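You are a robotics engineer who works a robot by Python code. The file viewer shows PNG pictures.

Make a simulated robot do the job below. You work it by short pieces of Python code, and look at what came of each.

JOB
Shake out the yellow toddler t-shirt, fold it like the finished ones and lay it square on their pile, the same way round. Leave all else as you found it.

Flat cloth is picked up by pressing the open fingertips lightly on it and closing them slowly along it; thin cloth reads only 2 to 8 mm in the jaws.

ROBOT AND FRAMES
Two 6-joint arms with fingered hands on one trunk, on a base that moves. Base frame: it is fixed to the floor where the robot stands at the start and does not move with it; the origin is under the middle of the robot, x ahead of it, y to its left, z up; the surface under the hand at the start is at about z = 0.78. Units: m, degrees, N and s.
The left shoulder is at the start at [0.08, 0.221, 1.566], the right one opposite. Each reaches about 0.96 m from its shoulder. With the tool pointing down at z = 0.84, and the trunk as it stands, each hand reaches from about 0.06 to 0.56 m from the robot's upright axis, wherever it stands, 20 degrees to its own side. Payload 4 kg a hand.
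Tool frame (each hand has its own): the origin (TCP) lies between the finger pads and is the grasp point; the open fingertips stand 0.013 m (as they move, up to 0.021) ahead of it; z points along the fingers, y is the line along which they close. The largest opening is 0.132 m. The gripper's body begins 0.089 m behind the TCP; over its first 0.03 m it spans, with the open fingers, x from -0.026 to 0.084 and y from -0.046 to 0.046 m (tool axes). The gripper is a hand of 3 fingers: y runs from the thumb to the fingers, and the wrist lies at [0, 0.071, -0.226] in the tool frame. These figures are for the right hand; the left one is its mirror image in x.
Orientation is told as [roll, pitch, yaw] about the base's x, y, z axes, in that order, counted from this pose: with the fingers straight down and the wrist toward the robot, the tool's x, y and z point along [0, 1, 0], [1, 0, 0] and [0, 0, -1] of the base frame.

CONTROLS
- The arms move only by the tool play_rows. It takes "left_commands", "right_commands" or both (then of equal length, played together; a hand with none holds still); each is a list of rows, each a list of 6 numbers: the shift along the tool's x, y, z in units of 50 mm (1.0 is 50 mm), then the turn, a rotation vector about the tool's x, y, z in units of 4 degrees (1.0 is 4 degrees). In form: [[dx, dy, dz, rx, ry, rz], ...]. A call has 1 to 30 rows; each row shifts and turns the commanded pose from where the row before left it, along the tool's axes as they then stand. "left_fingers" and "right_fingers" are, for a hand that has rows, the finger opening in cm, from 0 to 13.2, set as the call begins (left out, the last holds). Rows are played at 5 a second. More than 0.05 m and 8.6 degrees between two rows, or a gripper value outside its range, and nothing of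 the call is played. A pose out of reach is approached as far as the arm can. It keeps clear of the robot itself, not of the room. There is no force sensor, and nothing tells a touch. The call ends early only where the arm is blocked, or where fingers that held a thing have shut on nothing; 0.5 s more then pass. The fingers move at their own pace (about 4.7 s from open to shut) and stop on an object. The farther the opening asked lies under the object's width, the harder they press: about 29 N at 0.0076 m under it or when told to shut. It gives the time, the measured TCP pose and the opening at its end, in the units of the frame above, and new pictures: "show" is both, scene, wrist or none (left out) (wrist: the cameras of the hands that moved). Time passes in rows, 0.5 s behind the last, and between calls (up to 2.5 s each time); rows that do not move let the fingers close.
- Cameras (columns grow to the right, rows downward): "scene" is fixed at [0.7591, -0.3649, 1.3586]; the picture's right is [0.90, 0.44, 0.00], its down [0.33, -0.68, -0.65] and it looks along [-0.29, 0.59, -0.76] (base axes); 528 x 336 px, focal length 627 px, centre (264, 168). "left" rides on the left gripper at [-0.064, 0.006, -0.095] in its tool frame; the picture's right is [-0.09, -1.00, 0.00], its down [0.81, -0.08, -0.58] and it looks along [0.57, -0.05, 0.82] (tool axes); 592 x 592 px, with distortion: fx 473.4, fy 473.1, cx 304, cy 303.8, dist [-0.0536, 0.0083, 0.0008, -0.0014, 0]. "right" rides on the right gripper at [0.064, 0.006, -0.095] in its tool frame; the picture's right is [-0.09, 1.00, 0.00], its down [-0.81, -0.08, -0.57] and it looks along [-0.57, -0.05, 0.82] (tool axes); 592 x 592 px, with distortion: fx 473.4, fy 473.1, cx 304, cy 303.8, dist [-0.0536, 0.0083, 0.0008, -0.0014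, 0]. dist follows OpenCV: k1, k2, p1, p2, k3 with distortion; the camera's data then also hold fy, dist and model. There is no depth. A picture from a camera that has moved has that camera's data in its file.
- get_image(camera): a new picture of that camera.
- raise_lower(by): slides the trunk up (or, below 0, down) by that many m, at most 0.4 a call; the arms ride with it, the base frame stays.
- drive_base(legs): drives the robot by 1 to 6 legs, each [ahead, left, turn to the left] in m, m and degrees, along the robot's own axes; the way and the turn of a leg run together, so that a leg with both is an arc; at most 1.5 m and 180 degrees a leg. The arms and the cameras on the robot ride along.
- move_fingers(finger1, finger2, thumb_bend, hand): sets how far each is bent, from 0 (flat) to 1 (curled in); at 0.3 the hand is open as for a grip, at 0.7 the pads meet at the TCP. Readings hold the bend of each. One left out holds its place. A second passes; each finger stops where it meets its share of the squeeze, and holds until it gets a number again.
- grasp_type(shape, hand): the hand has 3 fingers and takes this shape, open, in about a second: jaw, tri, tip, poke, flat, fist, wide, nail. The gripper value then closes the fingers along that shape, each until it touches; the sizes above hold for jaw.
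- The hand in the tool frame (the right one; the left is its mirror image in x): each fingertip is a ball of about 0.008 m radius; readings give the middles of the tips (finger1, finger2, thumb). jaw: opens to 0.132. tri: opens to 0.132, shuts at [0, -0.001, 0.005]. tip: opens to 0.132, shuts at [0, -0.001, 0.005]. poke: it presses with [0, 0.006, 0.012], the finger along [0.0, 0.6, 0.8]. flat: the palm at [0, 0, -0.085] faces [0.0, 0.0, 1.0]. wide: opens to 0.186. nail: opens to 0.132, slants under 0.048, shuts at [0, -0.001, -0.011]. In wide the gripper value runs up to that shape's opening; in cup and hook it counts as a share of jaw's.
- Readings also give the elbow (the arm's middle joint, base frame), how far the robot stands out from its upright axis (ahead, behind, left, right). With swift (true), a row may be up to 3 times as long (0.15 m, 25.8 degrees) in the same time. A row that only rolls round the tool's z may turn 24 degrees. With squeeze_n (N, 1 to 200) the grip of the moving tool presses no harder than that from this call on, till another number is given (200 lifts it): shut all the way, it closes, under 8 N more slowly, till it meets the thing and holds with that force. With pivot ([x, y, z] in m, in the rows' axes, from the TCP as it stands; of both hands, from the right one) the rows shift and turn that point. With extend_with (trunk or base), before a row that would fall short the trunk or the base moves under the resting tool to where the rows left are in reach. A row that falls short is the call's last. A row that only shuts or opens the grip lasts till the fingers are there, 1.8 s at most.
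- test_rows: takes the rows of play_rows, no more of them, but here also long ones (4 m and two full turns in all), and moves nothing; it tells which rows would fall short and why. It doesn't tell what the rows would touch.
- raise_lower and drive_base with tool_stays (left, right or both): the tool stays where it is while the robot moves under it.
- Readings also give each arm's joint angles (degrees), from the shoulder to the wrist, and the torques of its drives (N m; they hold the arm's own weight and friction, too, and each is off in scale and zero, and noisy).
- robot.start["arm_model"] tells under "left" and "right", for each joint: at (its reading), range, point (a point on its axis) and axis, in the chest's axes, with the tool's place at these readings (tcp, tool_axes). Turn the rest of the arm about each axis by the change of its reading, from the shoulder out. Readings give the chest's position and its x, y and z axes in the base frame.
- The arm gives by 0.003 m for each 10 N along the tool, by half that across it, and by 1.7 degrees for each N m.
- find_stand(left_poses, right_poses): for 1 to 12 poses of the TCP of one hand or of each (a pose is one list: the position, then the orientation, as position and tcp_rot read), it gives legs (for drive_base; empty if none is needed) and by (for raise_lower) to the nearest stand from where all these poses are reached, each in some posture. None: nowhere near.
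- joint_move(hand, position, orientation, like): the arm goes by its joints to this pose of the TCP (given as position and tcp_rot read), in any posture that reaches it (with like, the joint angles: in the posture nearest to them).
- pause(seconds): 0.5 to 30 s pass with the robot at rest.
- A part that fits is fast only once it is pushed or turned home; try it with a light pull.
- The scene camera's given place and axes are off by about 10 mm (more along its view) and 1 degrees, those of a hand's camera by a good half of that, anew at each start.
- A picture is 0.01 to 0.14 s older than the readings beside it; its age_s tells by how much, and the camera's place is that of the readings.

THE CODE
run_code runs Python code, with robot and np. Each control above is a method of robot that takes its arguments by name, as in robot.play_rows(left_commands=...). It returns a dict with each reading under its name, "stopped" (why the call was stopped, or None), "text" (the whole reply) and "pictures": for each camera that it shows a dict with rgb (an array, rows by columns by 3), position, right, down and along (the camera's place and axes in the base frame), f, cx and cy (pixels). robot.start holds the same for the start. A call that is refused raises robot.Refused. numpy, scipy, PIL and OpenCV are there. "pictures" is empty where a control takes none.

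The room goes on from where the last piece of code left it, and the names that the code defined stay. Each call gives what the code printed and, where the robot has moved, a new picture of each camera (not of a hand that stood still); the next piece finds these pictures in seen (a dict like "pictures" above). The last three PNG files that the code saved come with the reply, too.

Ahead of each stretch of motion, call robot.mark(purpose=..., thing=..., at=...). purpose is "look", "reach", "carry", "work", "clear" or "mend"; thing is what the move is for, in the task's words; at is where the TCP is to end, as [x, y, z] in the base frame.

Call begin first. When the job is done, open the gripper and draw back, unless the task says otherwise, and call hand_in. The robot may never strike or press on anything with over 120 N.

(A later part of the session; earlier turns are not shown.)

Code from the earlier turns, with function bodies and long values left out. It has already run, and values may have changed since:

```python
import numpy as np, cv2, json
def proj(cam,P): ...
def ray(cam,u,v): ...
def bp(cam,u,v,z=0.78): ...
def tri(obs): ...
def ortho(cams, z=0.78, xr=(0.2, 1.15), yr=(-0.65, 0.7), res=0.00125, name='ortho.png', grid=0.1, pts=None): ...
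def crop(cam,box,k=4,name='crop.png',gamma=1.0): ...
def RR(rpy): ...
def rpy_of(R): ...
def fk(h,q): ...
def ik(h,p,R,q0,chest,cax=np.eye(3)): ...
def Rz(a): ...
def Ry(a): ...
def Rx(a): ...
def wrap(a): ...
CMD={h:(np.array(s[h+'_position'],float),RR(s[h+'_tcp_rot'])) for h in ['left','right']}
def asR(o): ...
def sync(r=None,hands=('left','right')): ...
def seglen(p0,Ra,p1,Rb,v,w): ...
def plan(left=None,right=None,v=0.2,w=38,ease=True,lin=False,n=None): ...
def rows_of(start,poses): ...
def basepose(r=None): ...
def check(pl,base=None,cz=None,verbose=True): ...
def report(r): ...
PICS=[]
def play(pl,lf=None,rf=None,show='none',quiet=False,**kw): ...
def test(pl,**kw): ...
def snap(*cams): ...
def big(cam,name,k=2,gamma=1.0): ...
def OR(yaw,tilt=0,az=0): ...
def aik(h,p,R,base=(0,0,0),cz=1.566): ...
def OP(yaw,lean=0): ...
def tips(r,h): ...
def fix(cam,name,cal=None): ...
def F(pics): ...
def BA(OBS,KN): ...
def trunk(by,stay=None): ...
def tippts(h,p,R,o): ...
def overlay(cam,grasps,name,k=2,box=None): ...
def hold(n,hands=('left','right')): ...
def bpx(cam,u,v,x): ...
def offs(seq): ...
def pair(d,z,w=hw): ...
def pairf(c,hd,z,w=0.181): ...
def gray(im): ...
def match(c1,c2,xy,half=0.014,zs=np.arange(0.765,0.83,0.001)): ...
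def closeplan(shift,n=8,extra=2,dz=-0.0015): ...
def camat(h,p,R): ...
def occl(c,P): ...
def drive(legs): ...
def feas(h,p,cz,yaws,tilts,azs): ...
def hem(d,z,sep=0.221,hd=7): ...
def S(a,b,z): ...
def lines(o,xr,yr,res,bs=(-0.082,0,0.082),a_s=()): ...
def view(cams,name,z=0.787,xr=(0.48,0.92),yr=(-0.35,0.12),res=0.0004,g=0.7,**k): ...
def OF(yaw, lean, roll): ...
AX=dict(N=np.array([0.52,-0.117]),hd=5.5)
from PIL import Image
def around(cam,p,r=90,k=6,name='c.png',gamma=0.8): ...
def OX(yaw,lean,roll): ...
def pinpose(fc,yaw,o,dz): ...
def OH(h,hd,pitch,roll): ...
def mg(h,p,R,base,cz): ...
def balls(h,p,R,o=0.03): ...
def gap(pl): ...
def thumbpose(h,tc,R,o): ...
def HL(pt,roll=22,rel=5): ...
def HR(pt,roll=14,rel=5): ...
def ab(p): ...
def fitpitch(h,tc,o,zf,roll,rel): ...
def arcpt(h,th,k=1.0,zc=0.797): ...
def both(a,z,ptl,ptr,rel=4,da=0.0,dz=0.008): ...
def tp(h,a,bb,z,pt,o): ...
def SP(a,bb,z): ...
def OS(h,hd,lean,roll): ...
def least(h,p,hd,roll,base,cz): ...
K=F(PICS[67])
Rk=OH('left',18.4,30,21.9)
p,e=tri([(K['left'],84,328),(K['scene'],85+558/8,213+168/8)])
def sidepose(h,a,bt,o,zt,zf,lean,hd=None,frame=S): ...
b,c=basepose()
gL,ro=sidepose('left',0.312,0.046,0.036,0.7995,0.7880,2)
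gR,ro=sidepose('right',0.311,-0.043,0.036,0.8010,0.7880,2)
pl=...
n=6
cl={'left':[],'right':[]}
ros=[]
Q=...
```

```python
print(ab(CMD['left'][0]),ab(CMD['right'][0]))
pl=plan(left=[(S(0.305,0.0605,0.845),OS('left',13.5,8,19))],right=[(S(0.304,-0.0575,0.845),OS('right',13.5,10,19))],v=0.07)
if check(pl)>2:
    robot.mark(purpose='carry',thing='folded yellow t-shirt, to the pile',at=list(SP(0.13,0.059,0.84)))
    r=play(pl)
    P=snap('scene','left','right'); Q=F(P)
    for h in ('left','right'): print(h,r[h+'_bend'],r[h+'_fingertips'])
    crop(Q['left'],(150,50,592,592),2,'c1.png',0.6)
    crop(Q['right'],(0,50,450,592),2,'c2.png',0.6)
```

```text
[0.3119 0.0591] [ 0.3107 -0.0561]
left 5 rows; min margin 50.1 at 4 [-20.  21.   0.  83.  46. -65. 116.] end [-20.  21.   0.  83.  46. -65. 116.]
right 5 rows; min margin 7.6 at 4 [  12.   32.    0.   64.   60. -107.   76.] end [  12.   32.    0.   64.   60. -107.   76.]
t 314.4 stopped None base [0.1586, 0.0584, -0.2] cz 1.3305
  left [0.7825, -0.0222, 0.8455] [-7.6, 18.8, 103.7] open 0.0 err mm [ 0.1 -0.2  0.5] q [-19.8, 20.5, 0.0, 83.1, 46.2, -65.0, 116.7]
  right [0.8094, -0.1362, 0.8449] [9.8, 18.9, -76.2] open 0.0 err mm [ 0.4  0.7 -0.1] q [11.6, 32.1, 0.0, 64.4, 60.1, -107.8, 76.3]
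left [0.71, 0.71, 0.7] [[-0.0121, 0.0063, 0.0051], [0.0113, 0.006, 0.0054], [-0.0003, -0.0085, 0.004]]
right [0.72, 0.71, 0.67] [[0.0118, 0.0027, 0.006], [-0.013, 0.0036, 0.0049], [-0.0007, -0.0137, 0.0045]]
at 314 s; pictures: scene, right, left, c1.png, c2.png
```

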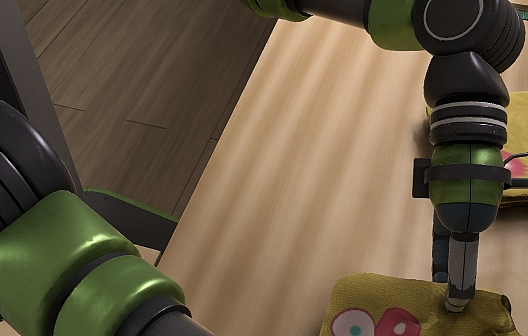

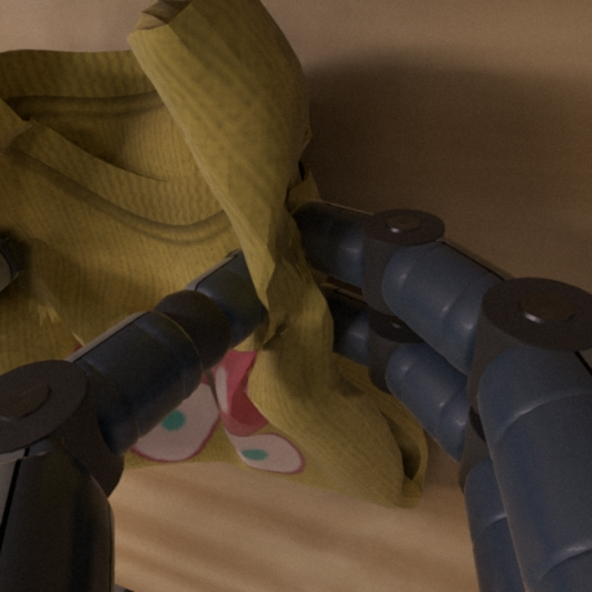

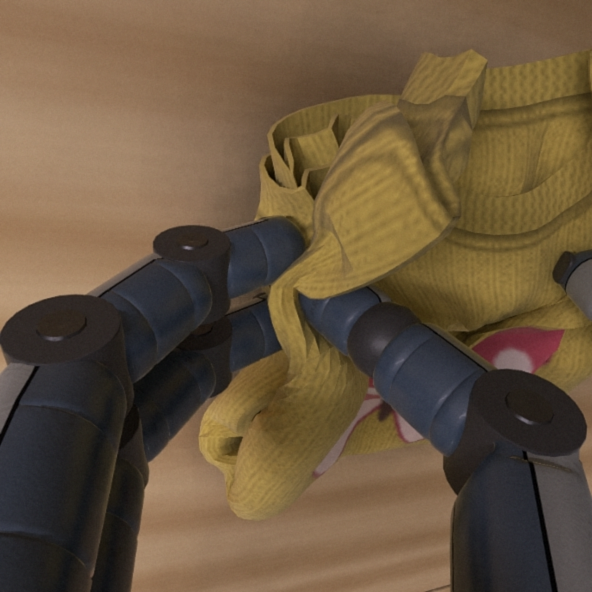

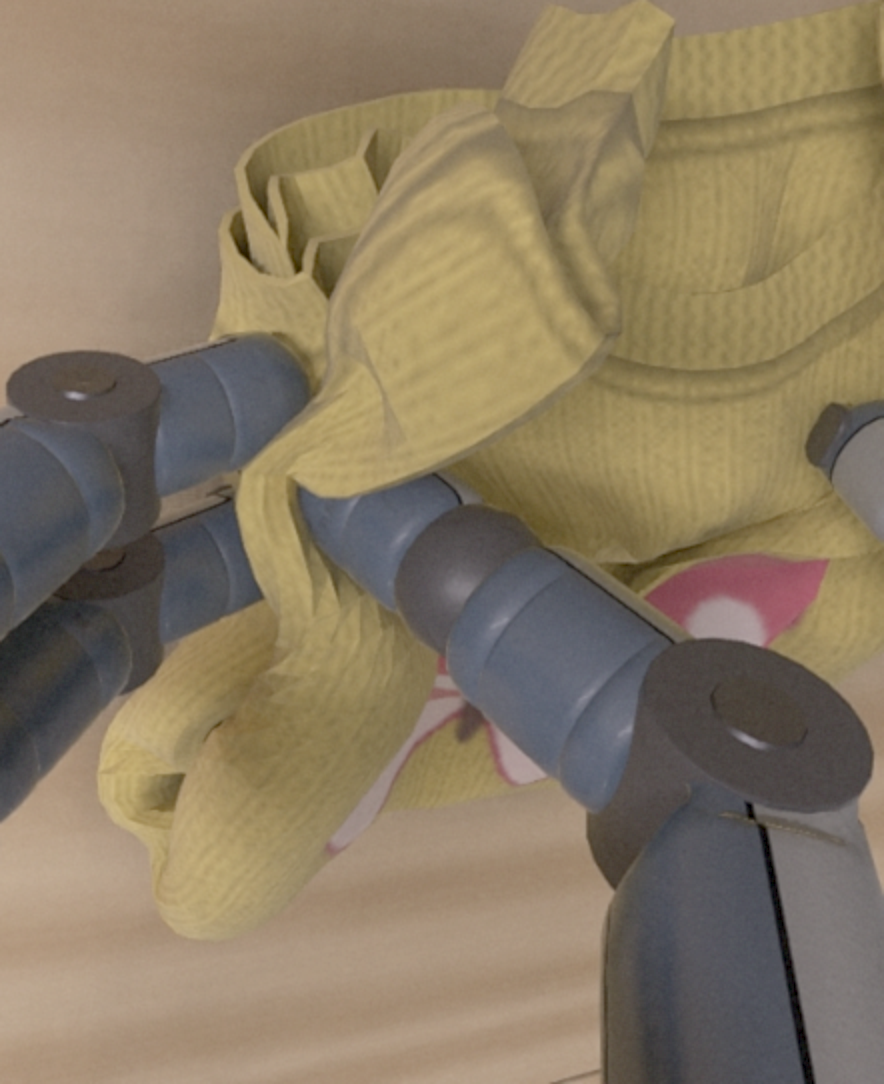

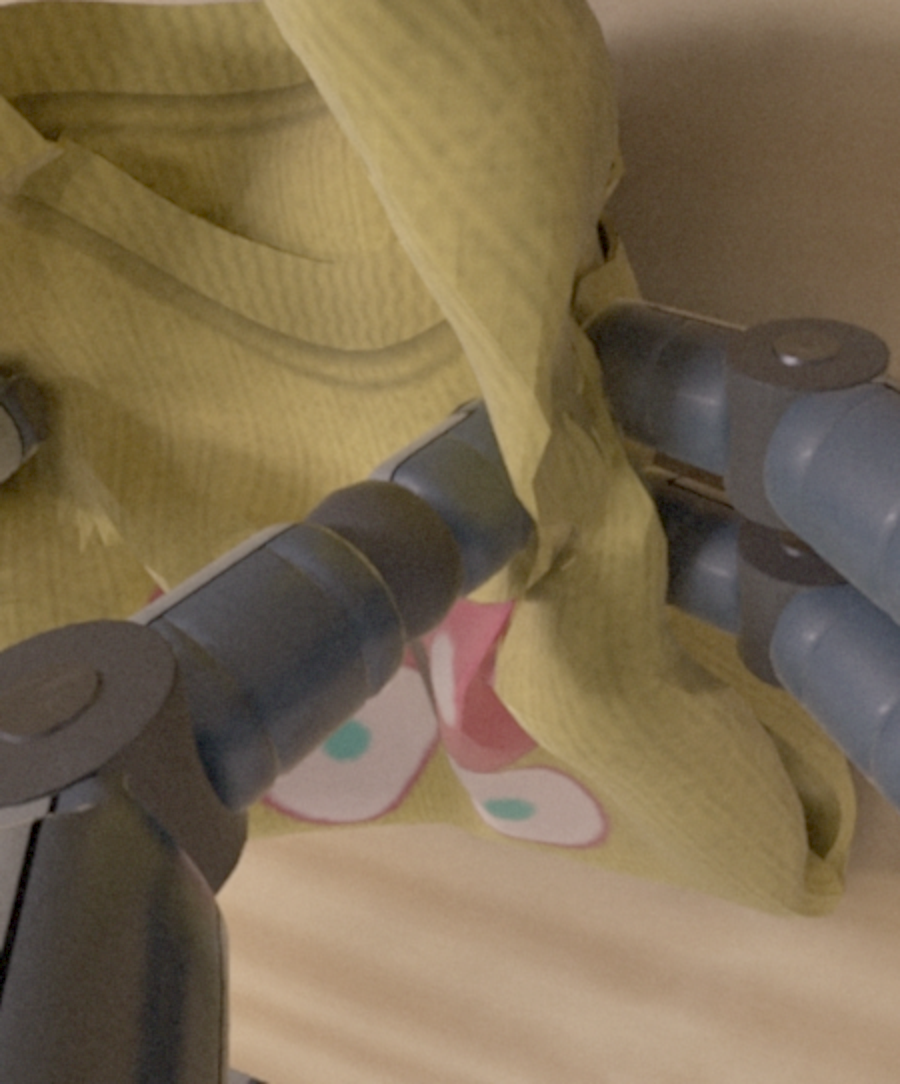

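```python
def pair(frame,hd,a,z,ll,lr,roll=19,hw=0.060,b0=0.0015):
    return (frame(a,b0+hw,z),OS('left',hd,ll,roll)),(frame(a,b0-hw,z),OS('right',hd,lr,roll))
W=[pair(S,13.5,0.285,0.91,20,22),pair(S,15.5,0.262,0.985,30,32,b0=0.012)]
pl=plan(left=[w[0] for w in W],right=[w[1] for w in W],v=0.11)
print(gap(pl))
if check(pl)>2:
    r=play(pl)
    P=snap('scene','left','right'); Q=F(P)
    for h in ('left','right'): print(h,r[h+'_bend'],r[h+'_fingertips'])
```

```text
[0.01  0.011 0.011 0.011 0.011 0.01  0.01  0.01 ]
left 8 rows; min margin 31.5 at 7 [-30.  12.   0. 116.  20. -65. 131.] end [-30.  12.   0. 116.  20. -65. 131.]
right 8 rows; min margin 7.2 at 1 [  13.   28.    0.   76.   63. -108.   79.] end [  16.   19.    0.  104.   72. -107.   86.]
t 316.8 stopped None base [0.1586, 0.0584, -0.2] cz 1.3305
  left [0.7384, -0.0211, 0.9853] [-29.6, 18.9, 105.7] open 0.0 err mm [ 0.4 -0.3  0.3] q [-29.9, 11.8, 0.0, 115.6, 19.6, -65.0, 131.8]
  right [0.7671, -0.1361, 0.9846] [31.6, 18.9, -74.3] open 0.0 err mm [ 1.1  1.4 -0.4] q [16.0, 19.1, 0.0, 104.3, 72.1, -107.4, 86.3]
left [0.71, 0.71, 0.7] [[-0.0121, 0.0063, 0.0051], [0.0113, 0.006, 0.0054], [-0.0003, -0.0085, 0.004]]
right [0.72, 0.71, 0.67] [[0.0118, 0.0027, 0.006], [-0.013, 0.0036, 0.0049], [0.0001, -0.0128, 0.0039]]
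at 317 s; pictures: scene, right, left
```

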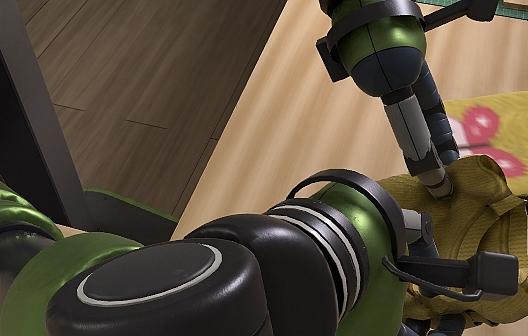

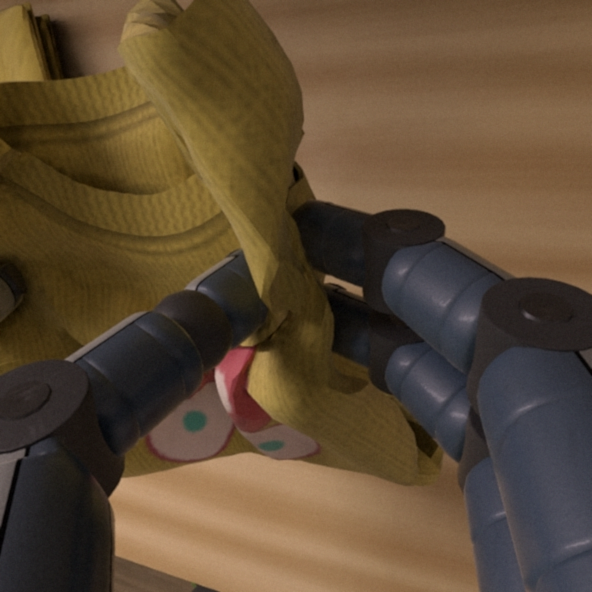

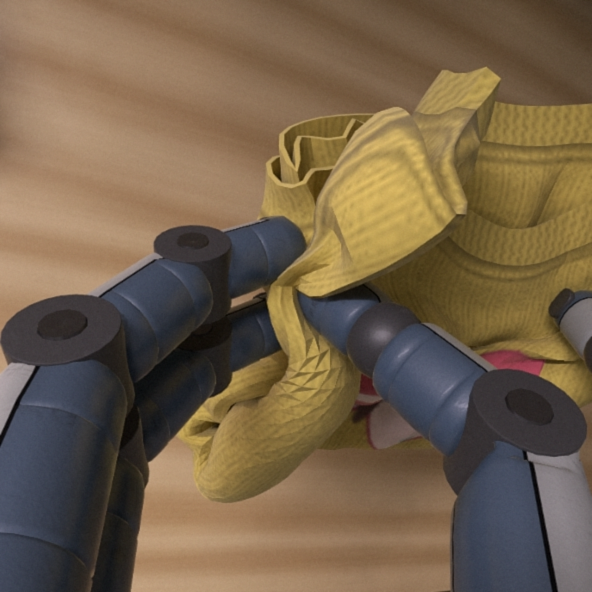

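```python
def onsphere(cam,u,v,c,L):
    zs=np.arange(0.80,0.99,0.001); P_=np.array([bp(cam,u,v,z) for z in zs]); d=np.linalg.norm(P_-c,axis=1)
    return P_[np.argmin(abs(d-L)+(zs>c[2]-0.03)*9)]
def rel(p,hd=15.5):
    m=(CMD['left'][0]+CMD['right'][0])/2; return (Rz(hd).T@(p-m)).round(3)
for L_ in (0.115,0.125,0.135):
    print(L_,'L corner',rel(onsphere(Q['left'],222,500,CMD['left'][0],L_)),'R corner',rel(onsphere(Q['right'],425,483,CMD['right'][0],L_)))
mid=(CMD['left'][0]+CMD['right'][0])/2
print('fold mid from R',rel(onsphere(Q['right'],240,453,mid,0.125)),'from L',rel(onsphere(Q['left'],350,448,mid,0.125)))
for a_,b_ in [((385,448),(160,458))]:
    print(tri([(Q['left'],*a_),(Q['right'],*b_)]))
print('teal R',rel(onsphere(Q['right'],272,446,mid,0.098)),'teal L',rel(onsphere(Q['right'],195,421,mid,0.098)))
crop(Q['right'],(100,300,470,520),3,'c2.png',0.6); crop(Q['left'],(160,300,592,520),3,'c1.png',0.6)
```

```text
0.115 L corner [-0.087  0.059 -0.072] R corner [-0.083 -0.074 -0.081]
0.125 L corner [-0.093  0.057 -0.082] R corner [-0.087 -0.072 -0.091]
0.135 L corner [-0.098  0.054 -0.091] R corner [-0.092 -0.071 -0.101]
fold mid from R [-0.081  0.017 -0.093] from L [-0.08  -0.011 -0.096]
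(array([ 0.69640865, -0.08272527,  0.95528987]), [array([ 1.2, 11.2]), array([  2., -11.])])
teal R [-0.067 -0.012 -0.07 ] teal L [-0.059  0.027 -0.073]
at 317 s; pictures: c2.png, c1.png
```

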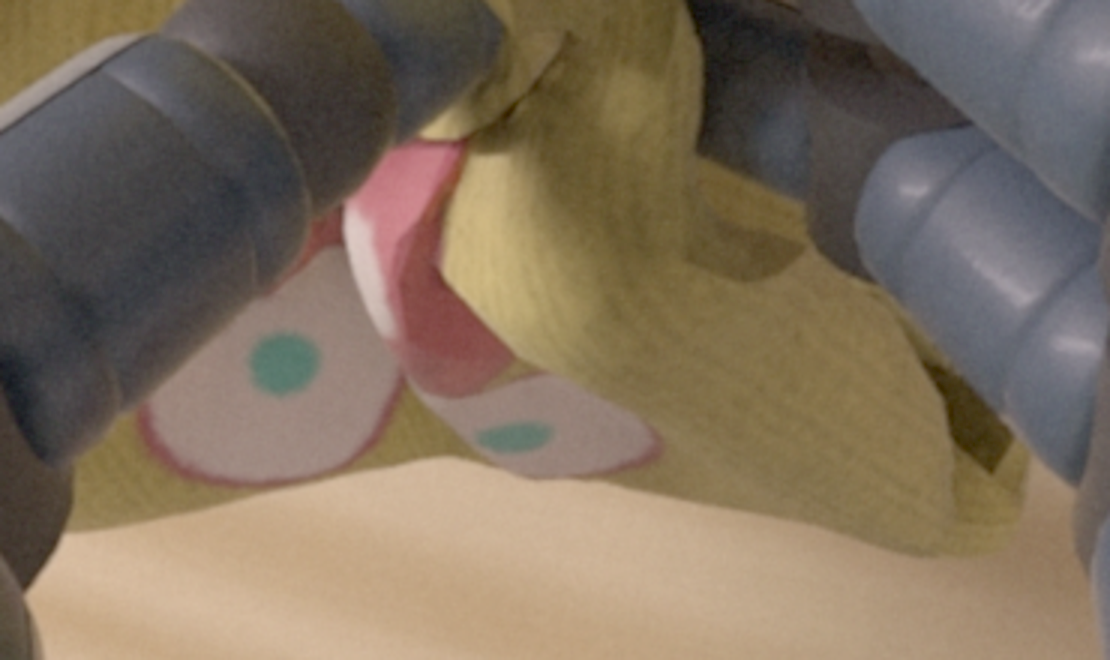

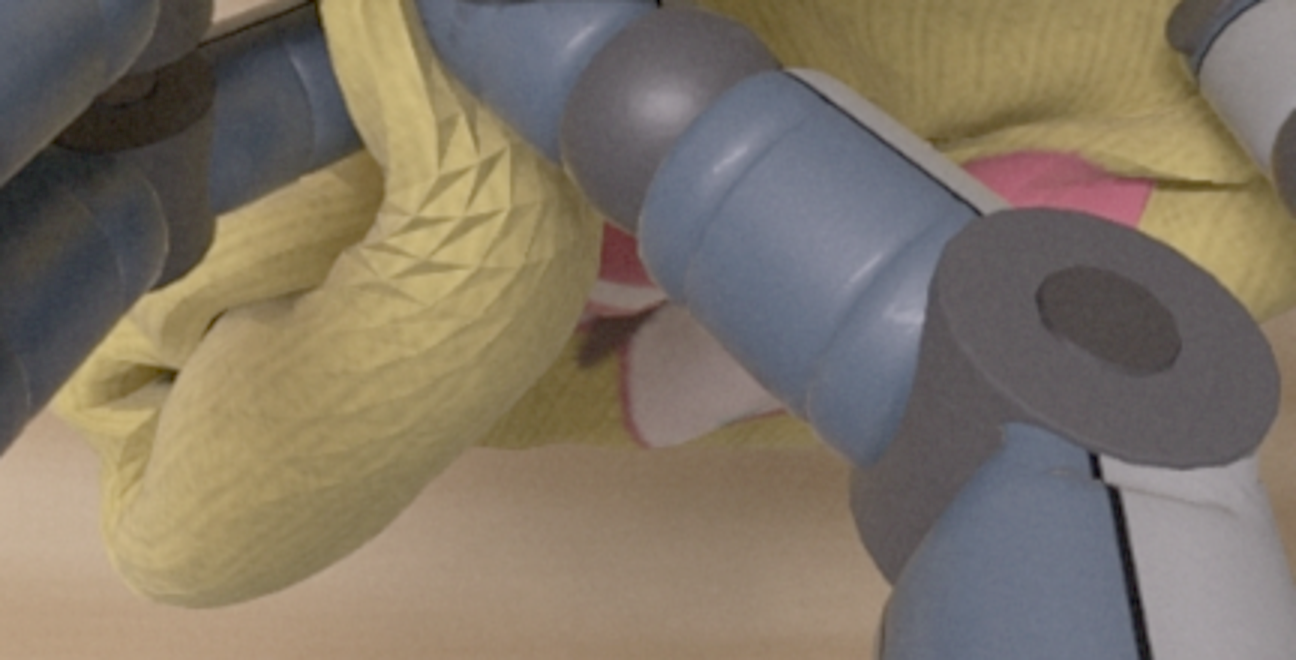

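```python
PH=32.3; PF=np.array([0.727,0.1865])
def pairw(m,hd,ll,lr,roll=19,hw=0.060):
    n_=Rz(hd)@np.array([0,1,0]); m=np.array(m,float)
    return (m+hw*n_,OS('left',hd,ll,roll)),(m-hw*n_,OS('right',hd,lr,roll))
W=[pairw([0.768,0.08,0.975],24,28,29),pairw(SP(0.078,0,0.952),PH,26,26)]
pl=plan(left=[w[0] for w in W],right=[w[1] for w in W],v=0.13)
print(gap(pl).min())
e=pairw(SP(0.124,0,0.842),PH,26,28); print([[round(mg('right',e[1][0],OS('right',PH,l,ro),b,c),1) for l in (26,30,34)] for ro in (19,10,0)])
if check(pl)>2:
    t=robot.test_rows(left_commands=rows_of(CMD['left'],pl['left']),right_commands=rows_of(CMD['right'],pl['right'])); print(t['text'])
    if 'fall short' not in t['text']:
        r=play(pl)
        P=snap('scene','left','right'); Q=F(P)
```

```text
0.009
[[19.9, 31.1, 37.5], [34.6, 39.7, 41.5], [39.2, 40.7, 42.6]]
left 14 rows; min margin 23.0 at 7 [ -8.   4.   0. 124.  32. -71. 124.] end [  9.   5.   0. 120.  41. -74. 115.]
right 14 rows; min margin 8.3 at 0 [  15.   19.    0.  104.   72. -107.   87.] end [-17.  38.   0.  69.  63. -92.  81.]
every row is in reach
left fingertips at the last pose, as now bent (base frame): [[0.768, 0.29, 0.952], [0.751, 0.275, 0.942], [0.767, 0.271, 0.953]]
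right fingertips at the last pose, as now bent (base frame): [[0.837, 0.184, 0.95], [0.818, 0.174, 0.941], [0.819, 0.191, 0.952]]
t 320.9 stopped None base [0.1586, 0.0584, -0.2] cz 1.3305
  left [0.7605, 0.2776, 0.953] [-25.9, 19.0, 122.4] open 0.0 err mm [-0.4 -1.3  1. ] q [9.0, 4.3, 0.0, 120.5, 40.9, -74.2, 115.6]
  right [0.8251, 0.1791, 0.9512] [25.8, 18.9, -57.4] open 0.0 err mm [ 0.1  1.6 -0.8] q [-17.2, 37.9, 0.0, 69.1, 63.0, -91.9, 80.5]
at 321 s; pictures: scene, right, left
```

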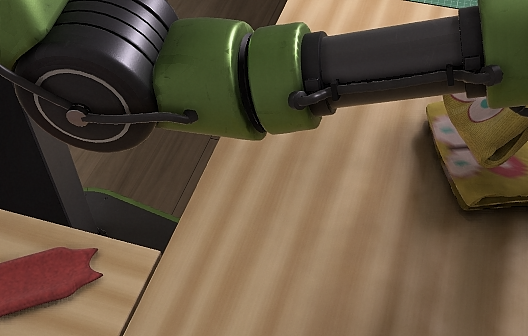

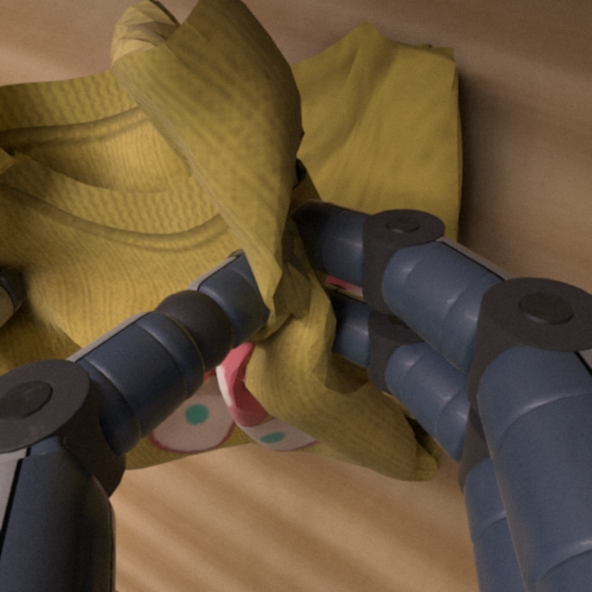

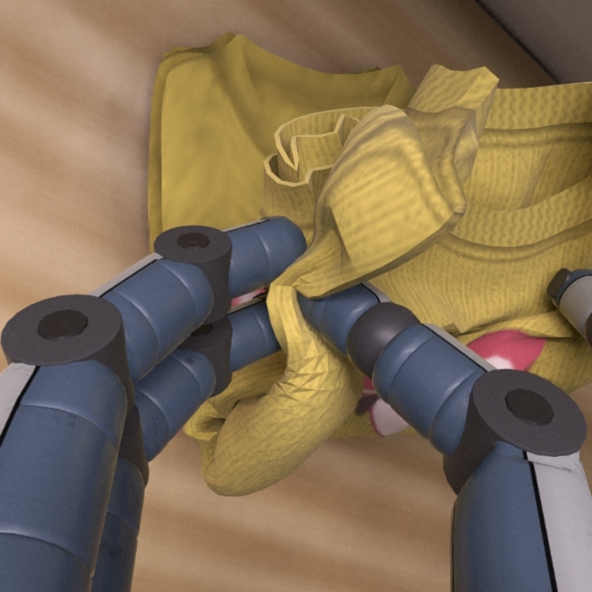

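```python
def pab(p):
    d=np.array(p[:2])-PF; h_=np.radians(PH); return np.round([d@[np.cos(h_),np.sin(h_)],d@[-np.sin(h_),np.cos(h_)]],4)
for z in (0.807,0.812):
    print(z,'L cam: shoulder',pab(bp(Q['left'],165,57,z)),'edge',pab(bp(Q['left'],161,225,z)),'neckL',pab(bp(Q['left'],228,33,z)),'neckR',pab(bp(Q['left'],400,66,z)))
    print(z,'R cam: shoulder',pab(bp(Q['right'],453,49,z)),'edge',pab(bp(Q['right'],460,230,z)),'neckR',pab(bp(Q['right'],365,24,z)))
p,e=tri([(Q['left'],400,66),(Q['right'],365,24)]); print('neck R',p.round(4),pab(p),e)
print('scene corners',pab(bp(Q['scene'],426,105,0.808)),pab(bp(Q['scene'],466,205,0.808)))
p,e=tri([(Q['right'],425,478),(Q['scene'],484,166)]); print('bundle R corner',p.round(4),pab(p),e)
p,e=tri([(Q['right'],272,438),(Q['scene'],485,103)]); print('teal R',p.round(4),pab(p),e)
crop(Q['scene'],(400,50,528,230),6,'c3.png',0.7)
```

```text
0.807 L cam: shoulder [0.1709 0.0835] edge [0.0902 0.0817] neckL [0.1882 0.0538] neckR [ 0.1923 -0.0465]
0.807 R cam: shoulder [ 0.1729 -0.0871] edge [ 0.0871 -0.0876] neckR [ 0.1925 -0.0455]
0.812 L cam: shoulder [0.1694 0.0839] edge [0.0903 0.0821] neckL [0.1864 0.0548] neckR [ 0.1903 -0.0436]
0.812 R cam: shoulder [ 0.1713 -0.0874] edge [ 0.0873 -0.0878] neckR [ 0.1906 -0.0466]
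neck R [0.9136 0.2503 0.8084] [ 0.1919 -0.0458] [array([ 0.1, -0.2]), array([0. , 0.3])]
scene corners [0.0008 0.0784] [-0.002  -0.0822]
bundle R corner [0.7669 0.1158 0.8784] [-0.0041 -0.0811] [array([12.2, -7.7]), array([-3.5, -4.5])]
teal R [0.7519 0.1758 0.9027] [ 0.0154 -0.0224] [array([ 0.3, -0.1]), array([ 0. , -0.1])]
at 321 s; pictures: c3.png
```

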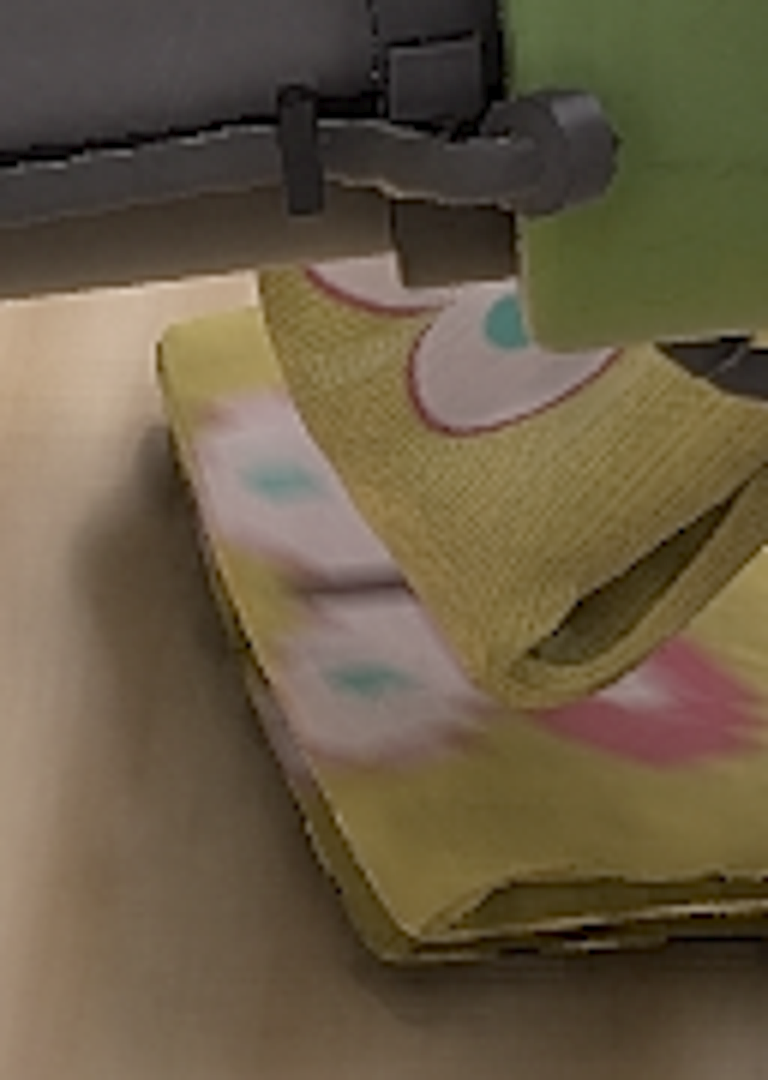

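```python
PF=PF+Rz(PH)[:2,:2]@np.array([0,-0.002])
for cz in (1.33,1.285,1.27):
    print(cz,'touch',[round(mg(h,*x,b,cz),1) for h,x in zip(('left','right'),pairw(SP(0.08,0,0.905),PH,26,26))])
    for ro in (19,28,35):
        print('   roll',ro,'least lean',[least('right',SP(0.123,-w,0.838),PH,ro,b,cz) for w in (0.06,0.11)],[least('left',SP(0.123,w,0.838),PH,ro,b,cz) for w in (0.06,0.11)])
for h in ('left','right'):
    for ro in (19,30,38):
        p_,R_=SP(0.123,0.06*(1 if h=='left' else -1),0.838),OS(h,PH,20,ro)
        sx=1 if h=='right' else -1
        kn=[p_+R_@np.array([x,0.04,-0.039]) for x in (0.012,-0.012)]
        print(h,ro,tippts(h,p_,R_,0.012)[:,2].round(3),[ (pab(k)[1],round(k[2]-0.012,3)) for k in kn])
```

```text
1.33 touch [32.3, 26.5]
   roll 19 least lean [26, 32] [-10, -10]
   roll 28 least lean [34, 40] [-10, -10]
   roll 35 least lean [40, 50] [-10, -10]
1.285 touch [27.5, 23.4]
   roll 19 least lean [20, 24] [-10, -10]
   roll 28 least lean [26, 30] [-10, -10]
   roll 35 least lean [30, 36] [-10, -10]
1.27 touch [26.2, 22.5]
   roll 19 least lean [18, 22] [-10, -10]
   roll 28 least lean [24, 28] [-10, -10]
   roll 35 least lean [28, 34] [-10, -10]
left 19 [0.825 0.833 0.839] [(np.float64(0.1084), np.float64(0.844)), (np.float64(0.1111), np.float64(0.852))]
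left 30 [0.823 0.83  0.841] [(np.float64(0.1109), np.float64(0.834)), (np.float64(0.115), np.float64(0.841))]
left 38 [0.822 0.829 0.843] [(np.float64(0.1116), np.float64(0.827)), (np.float64(0.1166), np.float64(0.833))]
right 19 [0.833 0.825 0.839] [(np.float64(-0.1111), np.float64(0.852)), (np.float64(-0.1084), np.float64(0.844))]
right 30 [0.83  0.823 0.841] [(np.float64(-0.115), np.float64(0.841)), (np.float64(-0.1109), np.float64(0.834))]
right 38 [0.829 0.822 0.843] [(np.float64(-0.1166), np.float64(0.833)), (np.float64(-0.1116), np.float64(0.827))]
at 321 s; pictures: none, as the robot has not moved
```

```python
robot.mark(purpose='carry',thing='folded yellow t-shirt, lay it on the pile',at=list(SP(0.123,0.062,0.838)))
r=trunk(-0.048)
b,c=basepose()
W=[pairw(SP(0.103,0,0.880),PH,23,26,22,0.061),pairw(SP(0.119,0,0.855),PH,20,27,25,0.062),pairw(SP(0.123,0,0.839),PH,18,27,27,0.063)]
pl=plan(left=[w[0] for w in W],right=[w[1] for w in W],v=0.05)
print(gap(pl).min())
if check(pl)>2:
    r=play(pl)
    P=snap('scene','left','right'); Q=F(P)
    crop(Q['scene'],(400,50,528,230),6,'c3.png',0.7)
```

```text
t 322.3 stopped None base [0.1586, 0.0584, -0.2] cz 1.2825
  left [0.7599, 0.2777, 0.9053] [-25.9, 19.0, 122.4] open 0.0 err mm [-1.  -1.2  1.3] q [9.0, 4.3, 0.0, 120.6, 40.9, -74.2, 115.6]
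  right [0.8242, 0.179, 0.9032] [25.8, 18.9, -57.4] open 0.0 err mm [-0.8  1.5 -0.8] q [-17.2, 37.8, 0.0, 69.3, 63.0, -91.9, 80.6]
0.011
left 10 rows; min margin 28.0 at 0 [ 10.   5.   0. 119.  42. -74. 115.] end [ 17.   9.   0. 101.  58. -71. 104.]
right 10 rows; min margin 23.8 at 0 [-17.  39.   0.  67.  63. -91.  80.] end [-16.  51.   0.  31.  72. -83.  59.]
t 324.9 stopped None base [0.1586, 0.0584, -0.2] cz 1.2826
  left [0.7972, 0.3028, 0.8416] [-18.0, 26.8, 122.7] open 0.0 err mm [-1.2 -1.   2.6] q [16.4, 8.8, 0.0, 101.8, 57.7, -71.0, 104.7]
  right [0.866, 0.1983, 0.8412] [27.0, 26.8, -57.3] open 0.0003 err mm [0.3 1.  2.2] q [-15.9, 50.1, 0.0, 32.6, 72.0, -83.3, 59.0]
at 325 s; pictures: scene, right, left, c3.png
```

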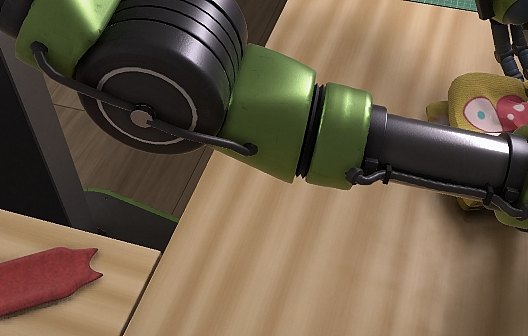

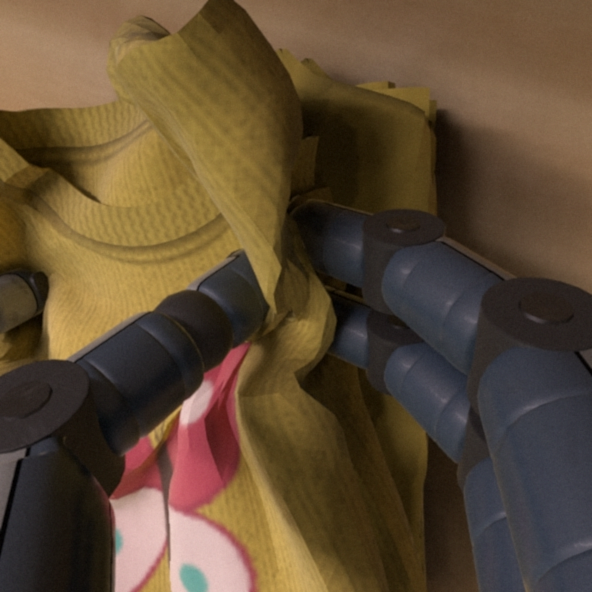

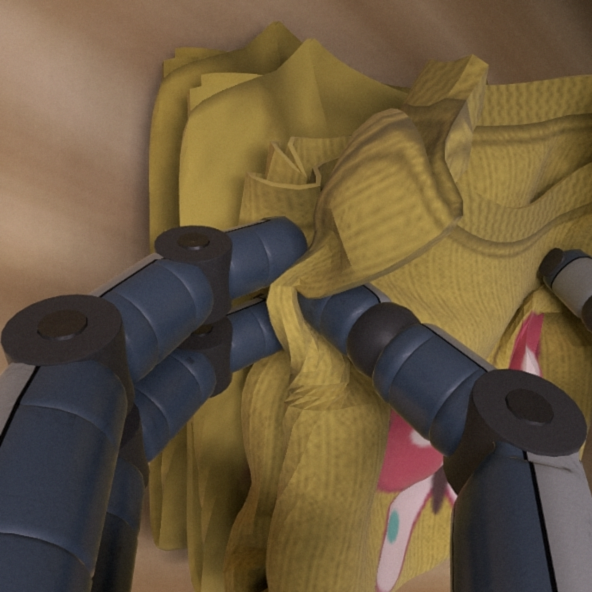

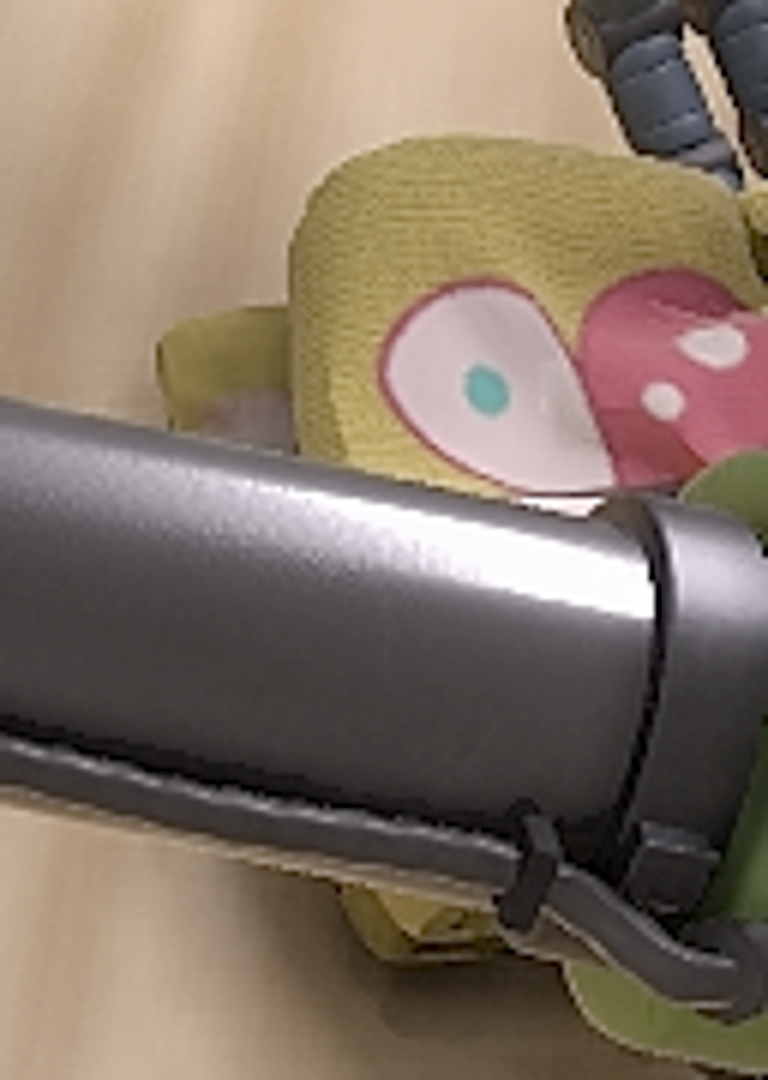

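```python
p,e=tri([(Q['right'],117,542),(Q['scene'],481,115)]); print('teal L',p.round(4),pab(p),np.round(e,1).tolist())
p,e=tri([(Q['right'],117,542),(Q['left'],393,526)]); print('teal L',p.round(4),pab(p),np.round(e,1).tolist())
for z in (0.825,0.835,0.845):
    print(z,'teal R',pab(bp(Q['right'],192,579,z)),'scene fold edge',pab(bp(Q['scene'],448,95,z)),pab(bp(Q['scene'],450,122,z)),'left side',pab(bp(Q['scene'],472,72,z)))
print('lower L edge',[pab(bp(Q['left'],u,v,0.818)) for u,v in ((225,580),(240,420),(245,178))],'pile top L edge',[pab(bp(Q['left'],u,v,0.81)) for u,v in ((181,200),(190,520))],'pile low L',pab(bp(Q['left'],150,200,0.795)))
print('lower R edge',[pab(bp(Q['right'],u,v,0.818)) for u,v in ((415,580),(362,380),(318,137))],'pile top R edge',[pab(bp(Q['right'],u,v,0.81)) for u,v in ((436,150),(425,560))])
p,e=tri([(Q['left'],478,58),(Q['right'],0,150)]); print(p,pab(p),e)
for h in ('left','right'): print(h,[ (pab(t).tolist(),round(t[2],4)) for t in tips(r,h)])
```

```text
teal L [0.7527 0.2185 0.8468] [0.0388 0.0153] [[-3.3, 0.3], [-0.1, 0.9]]
teal L [0.7493 0.2201 0.8421] [0.0368 0.0185] [[2.5, -4.5], [1.5, 4.8]]
0.825 teal R [0.0128 0.0035] scene fold edge [0.0247 0.0774] [0.0121 0.0309] left side [0.0691 0.1163]
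0.835 teal R [ 0.0237 -0.0071] scene fold edge [0.019 0.067] [0.0067 0.0213] left side [0.0626 0.1051]
0.845 teal R [ 0.0346 -0.0178] scene fold edge [0.0134 0.0565] [0.0013 0.0118] left side [0.0561 0.0939]
lower L edge [array([0.0126, 0.07  ]), array([0.0768, 0.0681]), array([0.1491, 0.0711])] pile top L edge [array([0.1419, 0.0855]), array([0.0359, 0.0806])] pile low L [0.1399 0.0906]
lower R edge [array([ 0.0347, -0.0803]), array([ 0.0951, -0.0665]), array([ 0.1639, -0.0574])] pile top R edge [array([ 0.157 , -0.0878]), array([ 0.0361, -0.0811])]
[0.85742614 0.30843286 0.85486016] [0.1754 0.0354] [array([-9.9, 23.6]), array([ -7., -16.])]
left [([0.1345, 0.068], np.float64(0.8378)), ([0.1124, 0.0642], np.float64(0.8312)), ([0.1231, 0.0535], np.float64(0.8421))]
right [([0.1371, -0.0646], np.float64(0.84)), ([0.1151, -0.0623], np.float64(0.8319)), ([0.1256, -0.0493], np.float64(0.8439))]
at 325 s; pictures: none, as the robot has not moved
```

```python
def tq(h,a,bb,z,lean,roll,o):
    s=1 if h=='left' else -1
    return thumbpose(h,SP(a,s*bb,z),OS(h,PH,lean,roll),o)
o=0.017
L=[tq('left',0.123,0.056,0.8435,18,21,o),tq('left',0.124,0.076,0.8405,18,20,o),tq('left',0.125,0.102,0.837,18,19,o),tq('left',0.122,0.116,0.865,20,17,o)]
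Rr=[tq('right',0.124,0.053,0.8445,27,21,o),tq('right',0.125,0.075,0.8410,27,20,o),tq('right',0.126,0.102,0.8375,27,19,o),tq('right',0.122,0.116,0.865,28,17,o)]
p1=plan(left=L[:1],right=Rr[:1],n=3,ease=False,v=1,w=100)
save=dict(CMD); CMD['left']=p1['left'][-1]; CMD['right']=p1['right'][-1]
p2=plan(left=L[1:],right=Rr[1:],v=[0.03,0.035,0.07]); CMD.update(save)
pl={h:p1[h]+p2[h] for h in p1}
for h in pl: print(h,[(round(abs(pab(t)[1]),3),round(t[2],3)) for t in [min(tippts(h,*x,o)[:2],key=lambda q:q[2]) for x in pl[h]]])
if check(pl)>2:
    robot.mark(purpose='clear',thing='folded yellow t-shirt on the pile',at=list(L[-1][0]))
    r=play(pl,lf=1.7,rf=1.7)
    P=snap('scene','left','right'); Q=F(P)
    crop(Q['scene'],(400,50,528,230),6,'c3.png',0.7)
```

```text
left [(np.float64(0.078), np.float64(0.825)), (np.float64(0.082), np.float64(0.826)), (np.float64(0.086), np.float64(0.827)), (np.float64(0.088), np.float64(0.827)), (np.float64(0.094), np.float64(0.826)), (np.float64(0.099), np.float64(0.825)), (np.float64(0.105), np.float64(0.825)), (np.float64(0.111), np.float64(0.824)), (np.float64(0.118), np.float64(0.823)), (np.float64(0.125), np.float64(0.822)), (np.float64(0.131), np.float64(0.822)), (np.float64(0.138), np.float64(0.826)), (np.float64(0.144), np.float64(0.841)), (np.float64(0.147), np.float64(0.85))]
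right [(np.float64(0.076), np.float64(0.824)), (np.float64(0.079), np.float64(0.825)), (np.float64(0.082), np.float64(0.826)), (np.float64(0.085), np.float64(0.826)), (np.float64(0.091), np.float64(0.825)), (np.float64(0.097), np.float64(0.824)), (np.float64(0.103), np.float64(0.824)), (np.float64(0.11), np.float64(0.823)), (np.float64(0.117), np.float64(0.822)), (np.float64(0.124), np.float64(0.821)), (np.float64(0.131), np.float64(0.82)), (np.float64(0.137), np.float64(0.825)), (np.float64(0.144), np.float64(0.84)), (np.float64(0.147), np.float64(0.849))]
left 14 rows; min margin 32.0 at 13 [ 22.   9.   0. 110.  50. -83. 107.] end [ 22.   9.   0. 110.  50. -83. 107.]
right 14 rows; min margin 24.4 at 10 [-13.  55.   0.  26.  65. -83.  55.] end [-12.  50.   0.  40.  63. -87.  61.]
t 328.4 stopped None base [0.1586, 0.0584, -0.2] cz 1.2825
  left [0.7579, 0.3613, 0.8645] [-19.7, 16.8, 122.7] open 0.0171 err mm [-0.6 -1.1  1. ] q [21.4, 8.3, 0.0, 110.6, 49.7, -82.9, 107.3]
  right [0.9007, 0.1375, 0.8618] [27.9, 17.0, -57.6] open 0.0177 err mm [-0.4  1.6 -1.5] q [-12.2, 49.4, 0.0, 41.3, 62.5, -87.2, 61.9]
at 328 s; pictures: scene, right, left, c3.png
```

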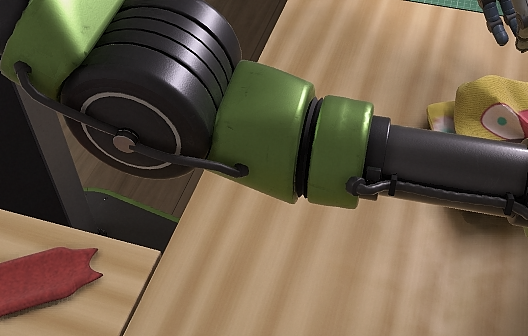

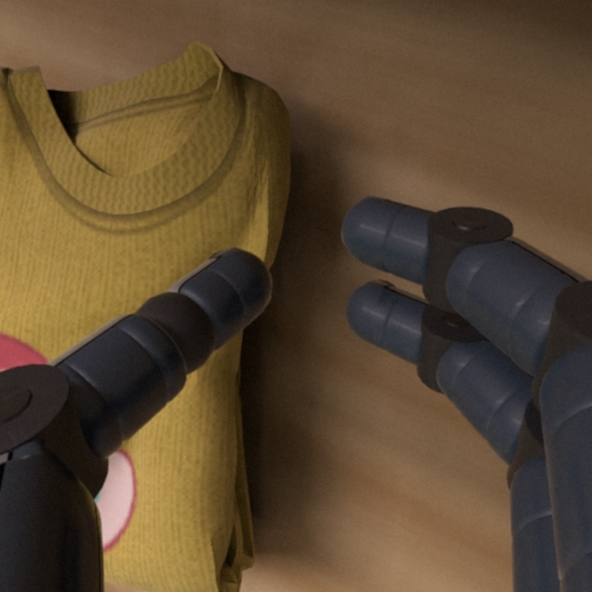

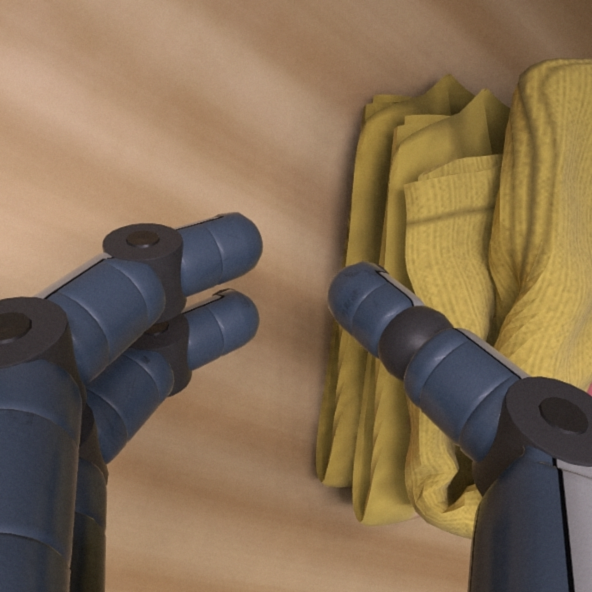

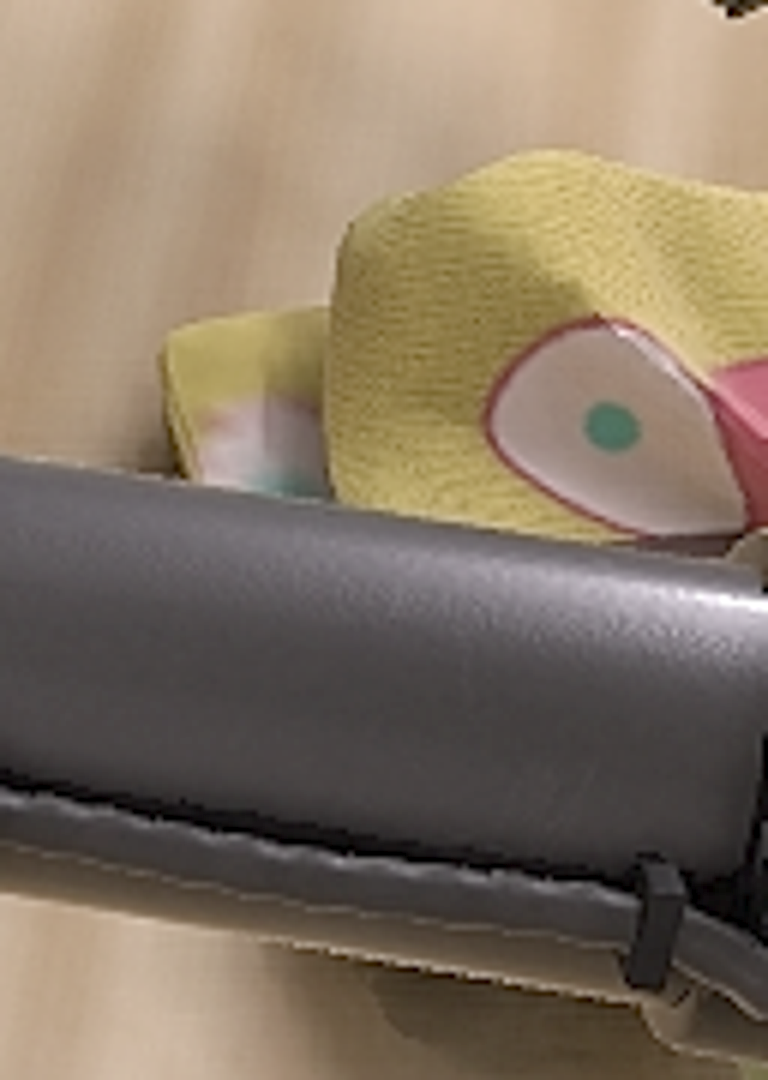

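```python
pl=plan(left=[(SP(0.10,0.105,0.975),OS('left',PH,30,10))],right=[(SP(0.10,-0.105,0.975),OS('right',PH,30,10))],v=0.15)
print(gap(pl).min())
def pview(cam,name,z=0.83,res=0.0003,g=0.7):
    A_=np.arange(0.24,-0.05,-res); B_=np.arange(0.15,-0.15,-res); aa,bb=np.meshgrid(A_,B_,indexing='ij')
    h_=np.radians(PH); X=np.stack([PF[0]+aa*np.cos(h_)-bb*np.sin(h_),PF[1]+aa*np.sin(h_)+bb*np.cos(h_),np.full_like(aa,z)],-1)
    uv=np.asarray(proj(cam,X.reshape(-1,3))).reshape(*aa.shape,2).astype(np.float32)
    im=cv2.remap(cam['rgb'],np.nan_to_num(uv[...,0],nan=-1),np.nan_to_num(uv[...,1],nan=-1),cv2.INTER_CUBIC); im=(255*(im/255.)**g).astype(np.uint8)
    px=lambda a,b_:(int((0.15-b_)/res),int((0.24-a)/res))
    pts=[(0,0.08),(0.171,0.085),(0.19,0.05),(0.19,-0.045),(0.171,-0.085),(0,-0.08)]
    cv2.polylines(im,[np.array([px(*q) for q in pts])],True,(255,0,0),1)
    for a in np.arange(-0.05,0.24,0.05): cv2.putText(im,'%.2f'%a,px(a,0.149),0,0.45,(255,255,255)); cv2.line(im,px(a,0.15),px(a,0.135),(0,255,255))
    for b_ in np.arange(-0.1,0.11,0.05): cv2.putText(im,'%.2f'%b_,px(0.23,b_),0,0.45,(255,255,255)); cv2.line(im,px(0.24,b_),px(0.225,b_),(0,255,255))
    Image.fromarray(im).save(name)
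if check(pl)>2:
    r=play(pl,lf=9,rf=9)
    P=snap('scene','left','right'); Q=F(P)
    pview(Q['left'],'vl.png'); pview(Q['right'],'vr.png')
```

```text
0.088
left 5 rows; min margin 21.0 at 4 [ 12.  13.   0. 126.  34. -90. 118.] end [ 12.  13.   0. 126.  34. -90. 118.]
right 5 rows; min margin 19.1 at 4 [-16.  44.   0.  72.  56. -96.  82.] end [-16.  44.   0.  72.  56. -96.  82.]
t 330.1 stopped None base [0.1586, 0.0584, -0.2] cz 1.2825
  left [0.7555, 0.3265, 0.9761] [-29.8, 10.1, 122.4] open 0.0908 err mm [-1.  -0.5  1.1] q [11.6, 12.4, 0.0, 126.7, 34.3, -90.0, 118.3]
  right [0.8687, 0.1514, 0.974] [29.8, 9.8, -57.5] open 0.0908 err mm [-0.   1.9 -1. ] q [-15.9, 43.9, 0.0, 72.5, 56.0, -96.2, 81.7]
at 330 s; pictures: scene, right, left, vl.png, vr.png
```

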